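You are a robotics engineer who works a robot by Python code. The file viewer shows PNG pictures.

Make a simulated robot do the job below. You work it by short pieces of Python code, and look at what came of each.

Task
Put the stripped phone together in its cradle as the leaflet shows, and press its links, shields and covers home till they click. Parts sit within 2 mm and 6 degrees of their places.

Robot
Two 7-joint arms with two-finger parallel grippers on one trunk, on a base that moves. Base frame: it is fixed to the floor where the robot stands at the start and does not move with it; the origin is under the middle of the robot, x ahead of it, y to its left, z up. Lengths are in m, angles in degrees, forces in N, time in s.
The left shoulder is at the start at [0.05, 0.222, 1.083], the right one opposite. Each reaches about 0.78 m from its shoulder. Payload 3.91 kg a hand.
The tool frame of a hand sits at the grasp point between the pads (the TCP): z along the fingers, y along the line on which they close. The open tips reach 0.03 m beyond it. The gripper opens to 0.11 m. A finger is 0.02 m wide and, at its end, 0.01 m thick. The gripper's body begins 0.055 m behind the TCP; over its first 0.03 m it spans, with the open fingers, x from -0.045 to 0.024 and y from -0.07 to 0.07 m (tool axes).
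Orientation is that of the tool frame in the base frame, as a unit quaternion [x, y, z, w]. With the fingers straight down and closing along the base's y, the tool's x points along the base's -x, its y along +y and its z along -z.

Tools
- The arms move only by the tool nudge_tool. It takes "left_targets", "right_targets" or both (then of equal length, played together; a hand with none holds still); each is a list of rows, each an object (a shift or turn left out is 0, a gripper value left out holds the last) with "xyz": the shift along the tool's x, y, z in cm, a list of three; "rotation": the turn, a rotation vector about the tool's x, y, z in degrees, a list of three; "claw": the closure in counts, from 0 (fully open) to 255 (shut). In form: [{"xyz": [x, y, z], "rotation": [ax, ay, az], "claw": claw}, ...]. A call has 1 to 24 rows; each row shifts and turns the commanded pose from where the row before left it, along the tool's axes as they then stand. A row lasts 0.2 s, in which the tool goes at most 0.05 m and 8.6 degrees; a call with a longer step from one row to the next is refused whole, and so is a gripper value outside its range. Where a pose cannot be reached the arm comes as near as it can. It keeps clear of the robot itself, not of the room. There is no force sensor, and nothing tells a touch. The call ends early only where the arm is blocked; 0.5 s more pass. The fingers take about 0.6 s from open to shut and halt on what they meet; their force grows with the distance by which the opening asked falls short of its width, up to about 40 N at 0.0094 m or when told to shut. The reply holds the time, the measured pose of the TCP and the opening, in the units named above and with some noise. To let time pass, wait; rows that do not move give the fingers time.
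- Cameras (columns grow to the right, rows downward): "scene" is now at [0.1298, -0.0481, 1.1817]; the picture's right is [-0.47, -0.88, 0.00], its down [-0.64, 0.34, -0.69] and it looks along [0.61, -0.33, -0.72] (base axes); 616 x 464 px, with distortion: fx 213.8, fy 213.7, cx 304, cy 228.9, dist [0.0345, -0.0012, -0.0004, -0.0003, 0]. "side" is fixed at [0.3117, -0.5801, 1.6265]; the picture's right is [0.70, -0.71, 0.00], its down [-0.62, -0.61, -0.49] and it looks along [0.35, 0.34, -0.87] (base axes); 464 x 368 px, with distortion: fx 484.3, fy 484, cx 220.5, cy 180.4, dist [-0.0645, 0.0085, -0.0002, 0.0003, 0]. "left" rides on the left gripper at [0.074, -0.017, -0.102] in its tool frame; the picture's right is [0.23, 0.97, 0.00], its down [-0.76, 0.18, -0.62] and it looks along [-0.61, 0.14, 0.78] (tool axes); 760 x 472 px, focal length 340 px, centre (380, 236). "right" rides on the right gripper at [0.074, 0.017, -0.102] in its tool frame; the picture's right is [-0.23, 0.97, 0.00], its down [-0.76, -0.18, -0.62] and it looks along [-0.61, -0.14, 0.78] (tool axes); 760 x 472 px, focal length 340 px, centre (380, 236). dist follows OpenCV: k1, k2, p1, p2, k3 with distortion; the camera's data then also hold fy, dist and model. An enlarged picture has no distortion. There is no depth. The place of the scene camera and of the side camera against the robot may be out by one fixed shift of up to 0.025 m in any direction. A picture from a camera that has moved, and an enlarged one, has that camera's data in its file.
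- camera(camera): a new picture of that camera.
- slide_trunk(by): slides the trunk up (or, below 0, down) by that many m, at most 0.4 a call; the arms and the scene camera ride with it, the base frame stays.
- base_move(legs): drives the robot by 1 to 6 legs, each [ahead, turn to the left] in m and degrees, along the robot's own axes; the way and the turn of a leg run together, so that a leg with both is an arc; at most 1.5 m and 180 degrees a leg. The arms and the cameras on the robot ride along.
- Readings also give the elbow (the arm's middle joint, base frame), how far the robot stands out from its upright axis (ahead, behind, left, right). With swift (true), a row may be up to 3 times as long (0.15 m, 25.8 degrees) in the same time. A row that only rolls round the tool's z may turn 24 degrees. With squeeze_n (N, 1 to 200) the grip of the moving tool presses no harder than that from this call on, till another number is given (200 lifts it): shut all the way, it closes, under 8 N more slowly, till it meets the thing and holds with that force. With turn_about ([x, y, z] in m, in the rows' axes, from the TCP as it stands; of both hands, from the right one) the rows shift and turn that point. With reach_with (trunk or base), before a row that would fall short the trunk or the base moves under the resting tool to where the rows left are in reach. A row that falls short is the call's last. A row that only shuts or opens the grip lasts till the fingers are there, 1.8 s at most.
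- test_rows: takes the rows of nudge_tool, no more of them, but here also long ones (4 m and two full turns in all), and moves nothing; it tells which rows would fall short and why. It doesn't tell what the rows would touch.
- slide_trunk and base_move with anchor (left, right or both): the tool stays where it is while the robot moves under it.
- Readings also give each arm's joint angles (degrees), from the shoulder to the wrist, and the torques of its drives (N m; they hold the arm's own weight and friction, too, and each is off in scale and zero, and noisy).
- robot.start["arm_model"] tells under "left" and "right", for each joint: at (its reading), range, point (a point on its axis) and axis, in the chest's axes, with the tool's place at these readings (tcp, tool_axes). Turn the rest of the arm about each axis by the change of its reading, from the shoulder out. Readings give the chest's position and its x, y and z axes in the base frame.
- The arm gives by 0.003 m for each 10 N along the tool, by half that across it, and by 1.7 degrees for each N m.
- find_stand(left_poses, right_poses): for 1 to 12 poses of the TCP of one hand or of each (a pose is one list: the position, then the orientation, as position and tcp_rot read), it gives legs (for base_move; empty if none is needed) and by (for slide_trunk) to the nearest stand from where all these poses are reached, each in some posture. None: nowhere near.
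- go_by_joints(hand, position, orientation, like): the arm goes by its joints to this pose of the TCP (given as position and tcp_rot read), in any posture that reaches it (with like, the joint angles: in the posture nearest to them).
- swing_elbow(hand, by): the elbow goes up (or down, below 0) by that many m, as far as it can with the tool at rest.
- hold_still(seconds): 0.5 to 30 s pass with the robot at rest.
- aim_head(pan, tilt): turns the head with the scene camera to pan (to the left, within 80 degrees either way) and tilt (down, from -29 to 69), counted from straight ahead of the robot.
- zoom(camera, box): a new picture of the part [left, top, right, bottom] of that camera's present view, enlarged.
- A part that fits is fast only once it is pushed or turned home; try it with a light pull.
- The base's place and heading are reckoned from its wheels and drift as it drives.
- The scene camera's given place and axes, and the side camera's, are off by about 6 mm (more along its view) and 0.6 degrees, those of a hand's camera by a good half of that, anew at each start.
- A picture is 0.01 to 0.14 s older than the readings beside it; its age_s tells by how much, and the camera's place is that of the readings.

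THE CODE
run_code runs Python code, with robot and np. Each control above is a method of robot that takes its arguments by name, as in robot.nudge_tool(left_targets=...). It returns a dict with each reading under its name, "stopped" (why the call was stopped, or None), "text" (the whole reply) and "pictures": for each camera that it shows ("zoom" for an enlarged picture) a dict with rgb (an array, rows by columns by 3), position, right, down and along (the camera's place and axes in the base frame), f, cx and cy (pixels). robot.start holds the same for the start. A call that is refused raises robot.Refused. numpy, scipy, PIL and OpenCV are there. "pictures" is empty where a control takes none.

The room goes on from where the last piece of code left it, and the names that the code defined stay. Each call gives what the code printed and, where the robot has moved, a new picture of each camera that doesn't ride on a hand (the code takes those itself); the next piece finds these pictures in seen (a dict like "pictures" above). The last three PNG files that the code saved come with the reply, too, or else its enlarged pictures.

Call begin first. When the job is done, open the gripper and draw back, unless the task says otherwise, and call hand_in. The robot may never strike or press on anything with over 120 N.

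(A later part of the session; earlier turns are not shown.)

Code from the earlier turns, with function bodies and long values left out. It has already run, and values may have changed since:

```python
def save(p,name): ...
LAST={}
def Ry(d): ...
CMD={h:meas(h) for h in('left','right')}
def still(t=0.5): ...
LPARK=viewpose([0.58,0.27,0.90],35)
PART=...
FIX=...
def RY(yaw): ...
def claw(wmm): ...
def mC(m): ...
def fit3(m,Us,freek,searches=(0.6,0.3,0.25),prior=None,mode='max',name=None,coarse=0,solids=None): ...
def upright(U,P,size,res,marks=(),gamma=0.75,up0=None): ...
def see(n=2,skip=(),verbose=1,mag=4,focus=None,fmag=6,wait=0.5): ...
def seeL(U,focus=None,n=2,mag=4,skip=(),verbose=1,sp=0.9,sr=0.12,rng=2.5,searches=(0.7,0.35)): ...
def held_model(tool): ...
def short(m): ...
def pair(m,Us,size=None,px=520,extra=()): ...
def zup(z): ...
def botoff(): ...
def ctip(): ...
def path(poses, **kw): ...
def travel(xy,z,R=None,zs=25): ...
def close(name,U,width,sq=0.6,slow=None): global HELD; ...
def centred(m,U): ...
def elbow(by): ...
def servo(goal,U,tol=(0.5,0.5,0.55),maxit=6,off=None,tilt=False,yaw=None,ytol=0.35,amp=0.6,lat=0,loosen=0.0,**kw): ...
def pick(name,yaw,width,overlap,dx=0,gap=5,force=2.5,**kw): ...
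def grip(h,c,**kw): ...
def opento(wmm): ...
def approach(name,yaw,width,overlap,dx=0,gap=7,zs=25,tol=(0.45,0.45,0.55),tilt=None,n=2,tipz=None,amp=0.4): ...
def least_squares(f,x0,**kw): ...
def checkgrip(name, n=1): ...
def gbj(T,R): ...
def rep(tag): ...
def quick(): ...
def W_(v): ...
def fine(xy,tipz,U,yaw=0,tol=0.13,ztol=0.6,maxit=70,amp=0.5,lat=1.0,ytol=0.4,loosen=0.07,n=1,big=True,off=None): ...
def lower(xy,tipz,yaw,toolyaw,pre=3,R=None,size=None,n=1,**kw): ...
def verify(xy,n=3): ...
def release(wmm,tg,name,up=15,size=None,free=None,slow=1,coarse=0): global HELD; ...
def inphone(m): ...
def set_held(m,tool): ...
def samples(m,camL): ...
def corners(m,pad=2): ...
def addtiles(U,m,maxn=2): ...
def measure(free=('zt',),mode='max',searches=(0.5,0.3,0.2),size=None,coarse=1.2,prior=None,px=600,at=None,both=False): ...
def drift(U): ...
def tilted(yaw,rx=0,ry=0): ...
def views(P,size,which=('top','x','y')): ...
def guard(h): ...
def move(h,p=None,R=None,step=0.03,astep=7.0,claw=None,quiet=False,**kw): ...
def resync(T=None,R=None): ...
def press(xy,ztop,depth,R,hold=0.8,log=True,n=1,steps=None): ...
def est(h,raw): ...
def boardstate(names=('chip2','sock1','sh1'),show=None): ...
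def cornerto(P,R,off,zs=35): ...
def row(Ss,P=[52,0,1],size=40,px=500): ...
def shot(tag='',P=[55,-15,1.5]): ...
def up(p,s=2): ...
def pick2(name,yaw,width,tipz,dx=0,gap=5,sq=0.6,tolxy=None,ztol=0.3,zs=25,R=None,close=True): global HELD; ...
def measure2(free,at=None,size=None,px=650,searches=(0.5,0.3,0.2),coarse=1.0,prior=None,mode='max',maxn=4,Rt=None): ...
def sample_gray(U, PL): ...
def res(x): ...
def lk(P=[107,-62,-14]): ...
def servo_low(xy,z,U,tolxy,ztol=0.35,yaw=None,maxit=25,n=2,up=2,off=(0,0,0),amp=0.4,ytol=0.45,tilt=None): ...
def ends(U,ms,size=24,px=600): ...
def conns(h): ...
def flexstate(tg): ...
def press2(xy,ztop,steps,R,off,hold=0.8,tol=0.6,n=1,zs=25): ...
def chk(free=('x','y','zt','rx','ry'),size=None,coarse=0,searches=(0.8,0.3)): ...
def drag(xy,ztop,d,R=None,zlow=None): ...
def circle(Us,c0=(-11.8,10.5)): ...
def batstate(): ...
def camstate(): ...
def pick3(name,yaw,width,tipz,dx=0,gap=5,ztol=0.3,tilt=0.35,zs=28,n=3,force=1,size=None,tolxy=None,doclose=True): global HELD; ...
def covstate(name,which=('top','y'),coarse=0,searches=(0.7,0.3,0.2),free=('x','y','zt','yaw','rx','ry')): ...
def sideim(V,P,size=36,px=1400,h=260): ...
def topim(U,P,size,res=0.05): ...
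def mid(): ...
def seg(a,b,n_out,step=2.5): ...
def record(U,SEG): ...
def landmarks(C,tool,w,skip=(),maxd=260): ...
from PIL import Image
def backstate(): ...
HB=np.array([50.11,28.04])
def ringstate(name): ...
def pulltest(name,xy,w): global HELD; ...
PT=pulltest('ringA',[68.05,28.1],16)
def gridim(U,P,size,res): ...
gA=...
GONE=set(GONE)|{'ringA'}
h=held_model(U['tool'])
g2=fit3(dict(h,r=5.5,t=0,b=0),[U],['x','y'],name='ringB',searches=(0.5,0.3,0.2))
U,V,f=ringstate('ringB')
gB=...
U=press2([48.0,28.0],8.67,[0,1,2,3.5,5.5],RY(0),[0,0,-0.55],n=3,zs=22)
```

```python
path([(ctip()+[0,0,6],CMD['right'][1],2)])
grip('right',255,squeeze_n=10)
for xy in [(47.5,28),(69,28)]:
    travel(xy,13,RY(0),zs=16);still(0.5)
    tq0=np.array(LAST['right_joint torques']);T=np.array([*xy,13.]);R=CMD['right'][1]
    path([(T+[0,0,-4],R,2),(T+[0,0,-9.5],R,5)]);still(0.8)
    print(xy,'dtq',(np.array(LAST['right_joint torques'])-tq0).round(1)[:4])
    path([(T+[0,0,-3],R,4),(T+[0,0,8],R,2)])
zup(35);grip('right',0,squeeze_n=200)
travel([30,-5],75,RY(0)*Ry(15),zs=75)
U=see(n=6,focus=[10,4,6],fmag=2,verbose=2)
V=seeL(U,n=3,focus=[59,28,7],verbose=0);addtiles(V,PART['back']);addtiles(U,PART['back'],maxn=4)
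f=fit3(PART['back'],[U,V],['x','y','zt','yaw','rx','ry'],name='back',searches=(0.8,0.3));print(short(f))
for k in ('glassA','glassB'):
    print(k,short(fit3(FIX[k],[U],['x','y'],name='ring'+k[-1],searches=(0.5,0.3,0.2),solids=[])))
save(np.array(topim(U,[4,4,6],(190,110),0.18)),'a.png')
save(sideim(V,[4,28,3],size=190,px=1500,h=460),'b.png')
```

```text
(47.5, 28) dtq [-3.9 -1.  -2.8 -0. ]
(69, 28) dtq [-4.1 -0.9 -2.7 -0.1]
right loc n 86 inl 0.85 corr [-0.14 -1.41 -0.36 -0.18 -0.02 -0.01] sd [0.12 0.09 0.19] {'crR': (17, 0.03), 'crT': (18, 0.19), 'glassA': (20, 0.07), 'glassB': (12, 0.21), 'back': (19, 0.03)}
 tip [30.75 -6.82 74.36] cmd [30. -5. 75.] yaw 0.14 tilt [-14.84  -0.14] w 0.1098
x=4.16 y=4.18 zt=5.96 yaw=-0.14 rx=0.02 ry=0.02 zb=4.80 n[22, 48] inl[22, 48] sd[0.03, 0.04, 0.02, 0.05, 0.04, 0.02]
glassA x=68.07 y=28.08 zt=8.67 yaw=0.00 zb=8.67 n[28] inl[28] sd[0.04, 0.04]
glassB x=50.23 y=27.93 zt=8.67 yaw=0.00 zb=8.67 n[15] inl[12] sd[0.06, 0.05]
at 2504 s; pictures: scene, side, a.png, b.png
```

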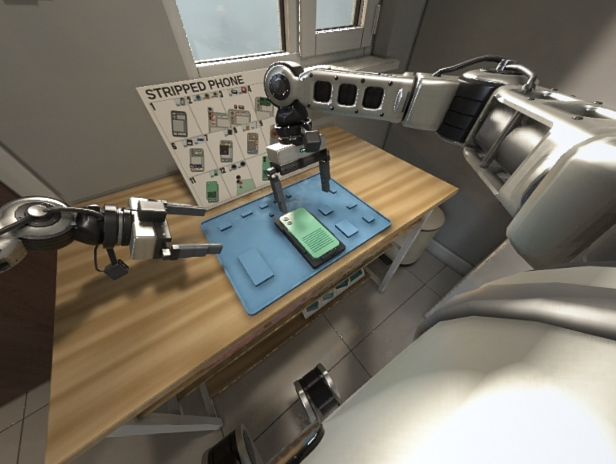

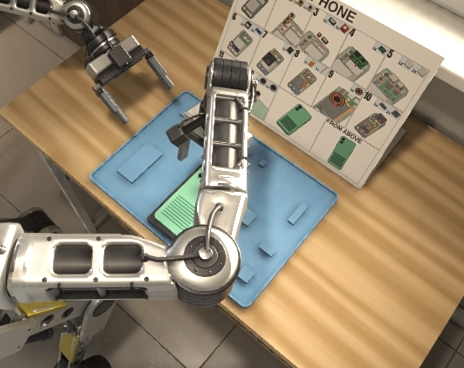

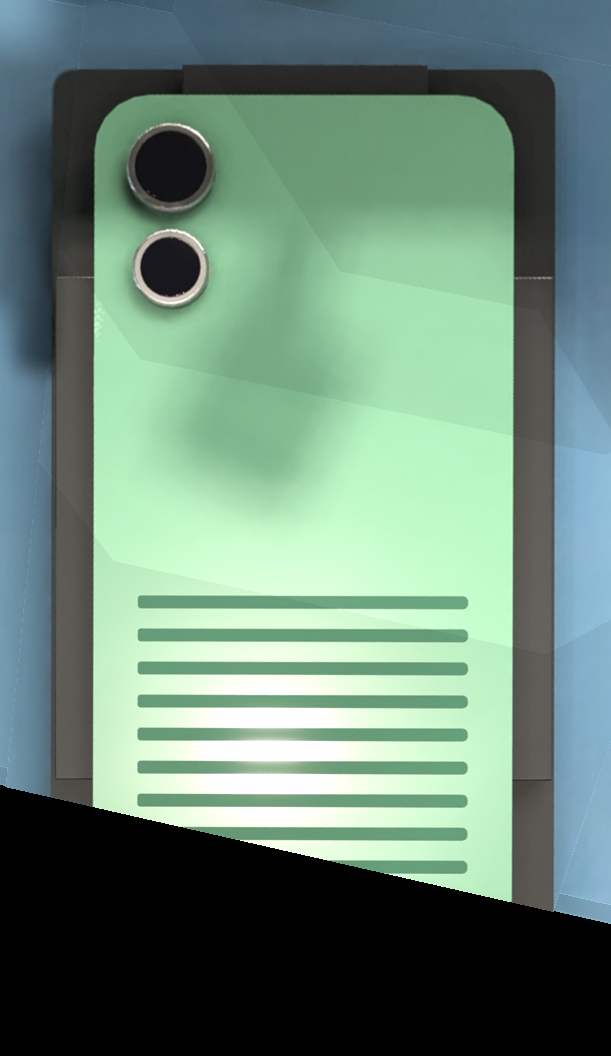

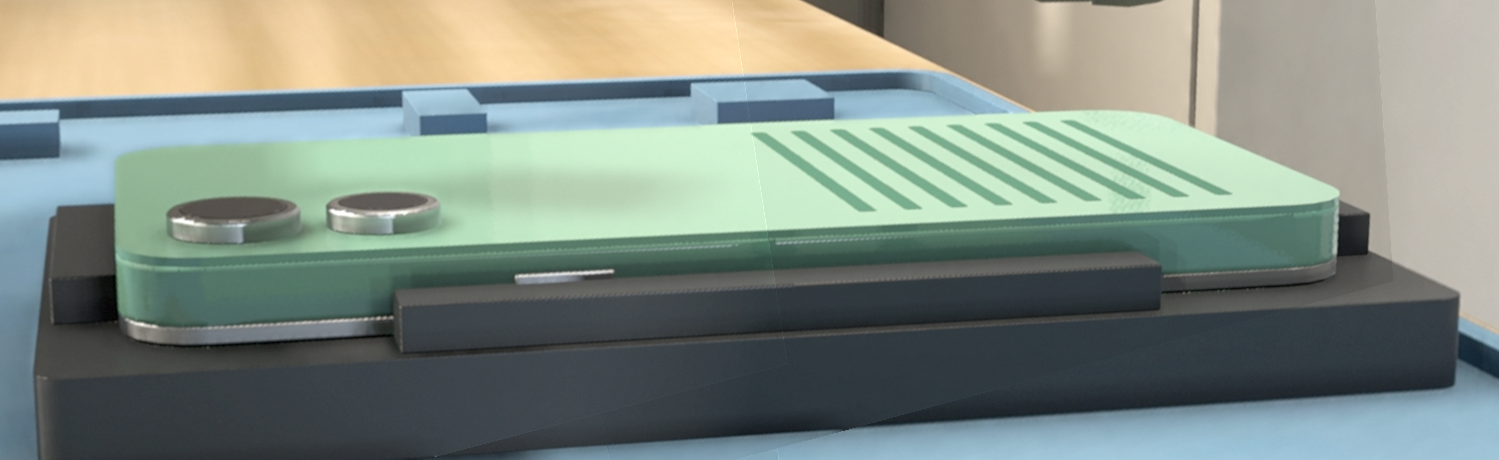

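```python
ims=[]
for yaw,xy,P in [(-90,[55,50],[64,42.2,5]),(90,[55,-42],[64,-33.8,5])]:
    travel(xy,30,RY(yaw),zs=45)
    U=see(n=4,focus=P,fmag=6,verbose=1)
    ims.append(upright(U,np.array(P,float),44,44/1400)[450:950])
save(np.concatenate(ims,0),'a.png')
```

```text
right loc n 103 inl 0.79 corr [-0.35 -1.2  -0.35  0.03  0.01 -0.06] sd [0.04 0.08 0.13] 
 tip [55.25 49.52 31.75] cmd [55. 50. 30.] yaw -89.91 tilt [ 0.23 -0.03] w 0.1098
right loc n 115 inl 0.85 corr [ 0.45  0.24 -0.11  0.03 -0.09 -0.02] sd [0.07 0.09 0.11] 
 tip [ 55.63 -40.49  29.68] cmd [ 55. -42.  30.] yaw 89.78 tilt [0.1  0.15] w 0.1098
at 2515 s; pictures: scene, side, a.png
```

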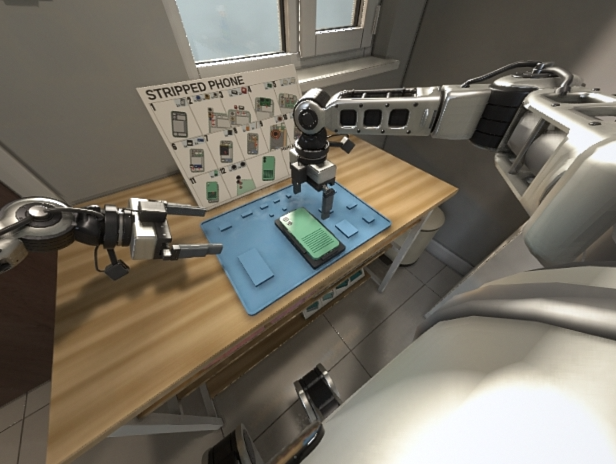

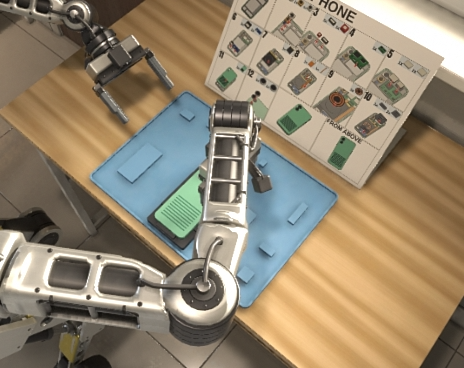

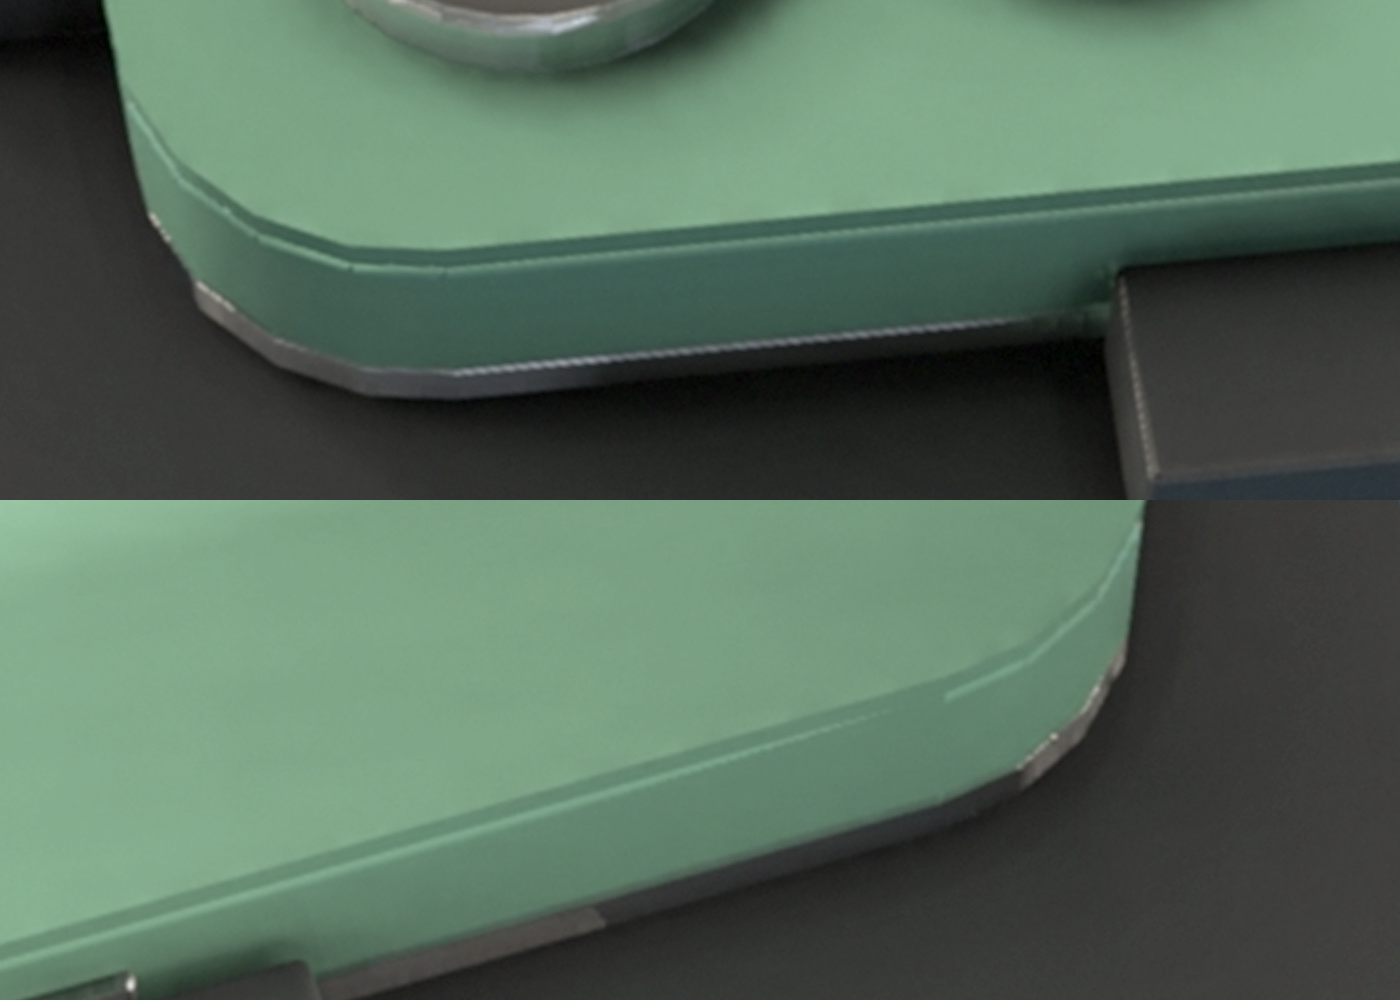

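```python
zup(70)
travel([0,-120],140,RY(0),zs=110)
travel([-70,-230],170,RY(0),zs=140)
print(LPARK[0],CMD['left'][0])
move('left',*LPARK)
still(1.0)
print(LAST['right_width'],LAST['left_width'],LAST.get('stopped'))
Image.fromarray(robot.zoom(camera='side',box=[80,85,350,310])['pictures']['zoom']['rgb']).save('a.png')
Image.fromarray(robot.zoom(camera='scene',box=[190,160,410,325])['pictures']['zoom']['rgb']).save('b.png')
```

```text
[0.597  0.144  0.9021] [ 0.637  -0.0257  0.8487]
0.1098 0.1099 None
at 2525 s; pictures: scene, side, a.png, b.png
```

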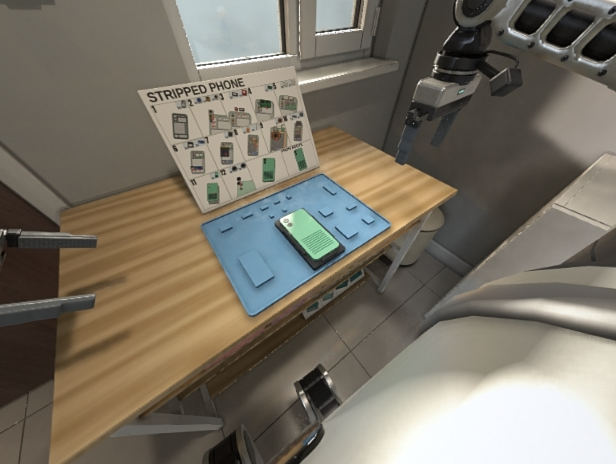

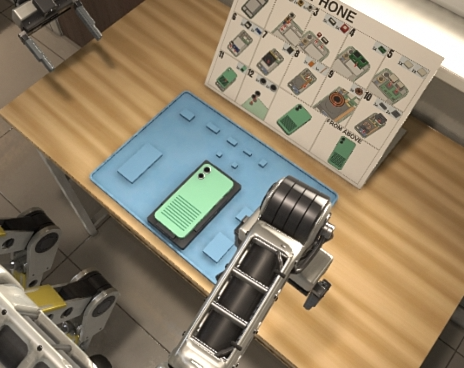

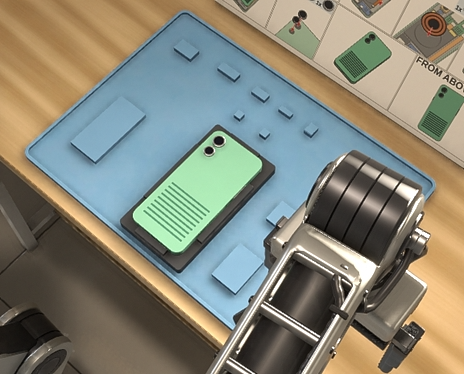

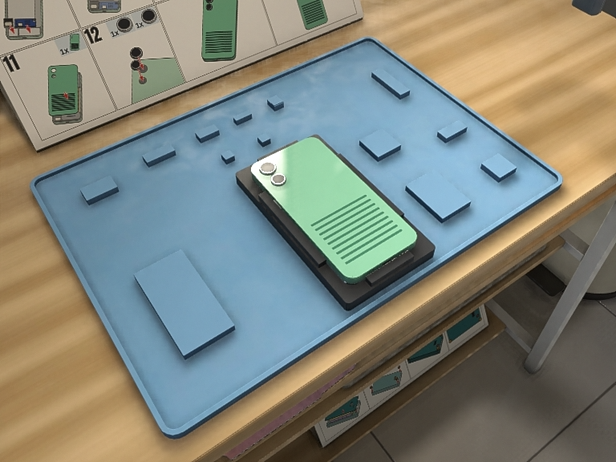

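Request:
hand_in()

```text
Handed in.
```

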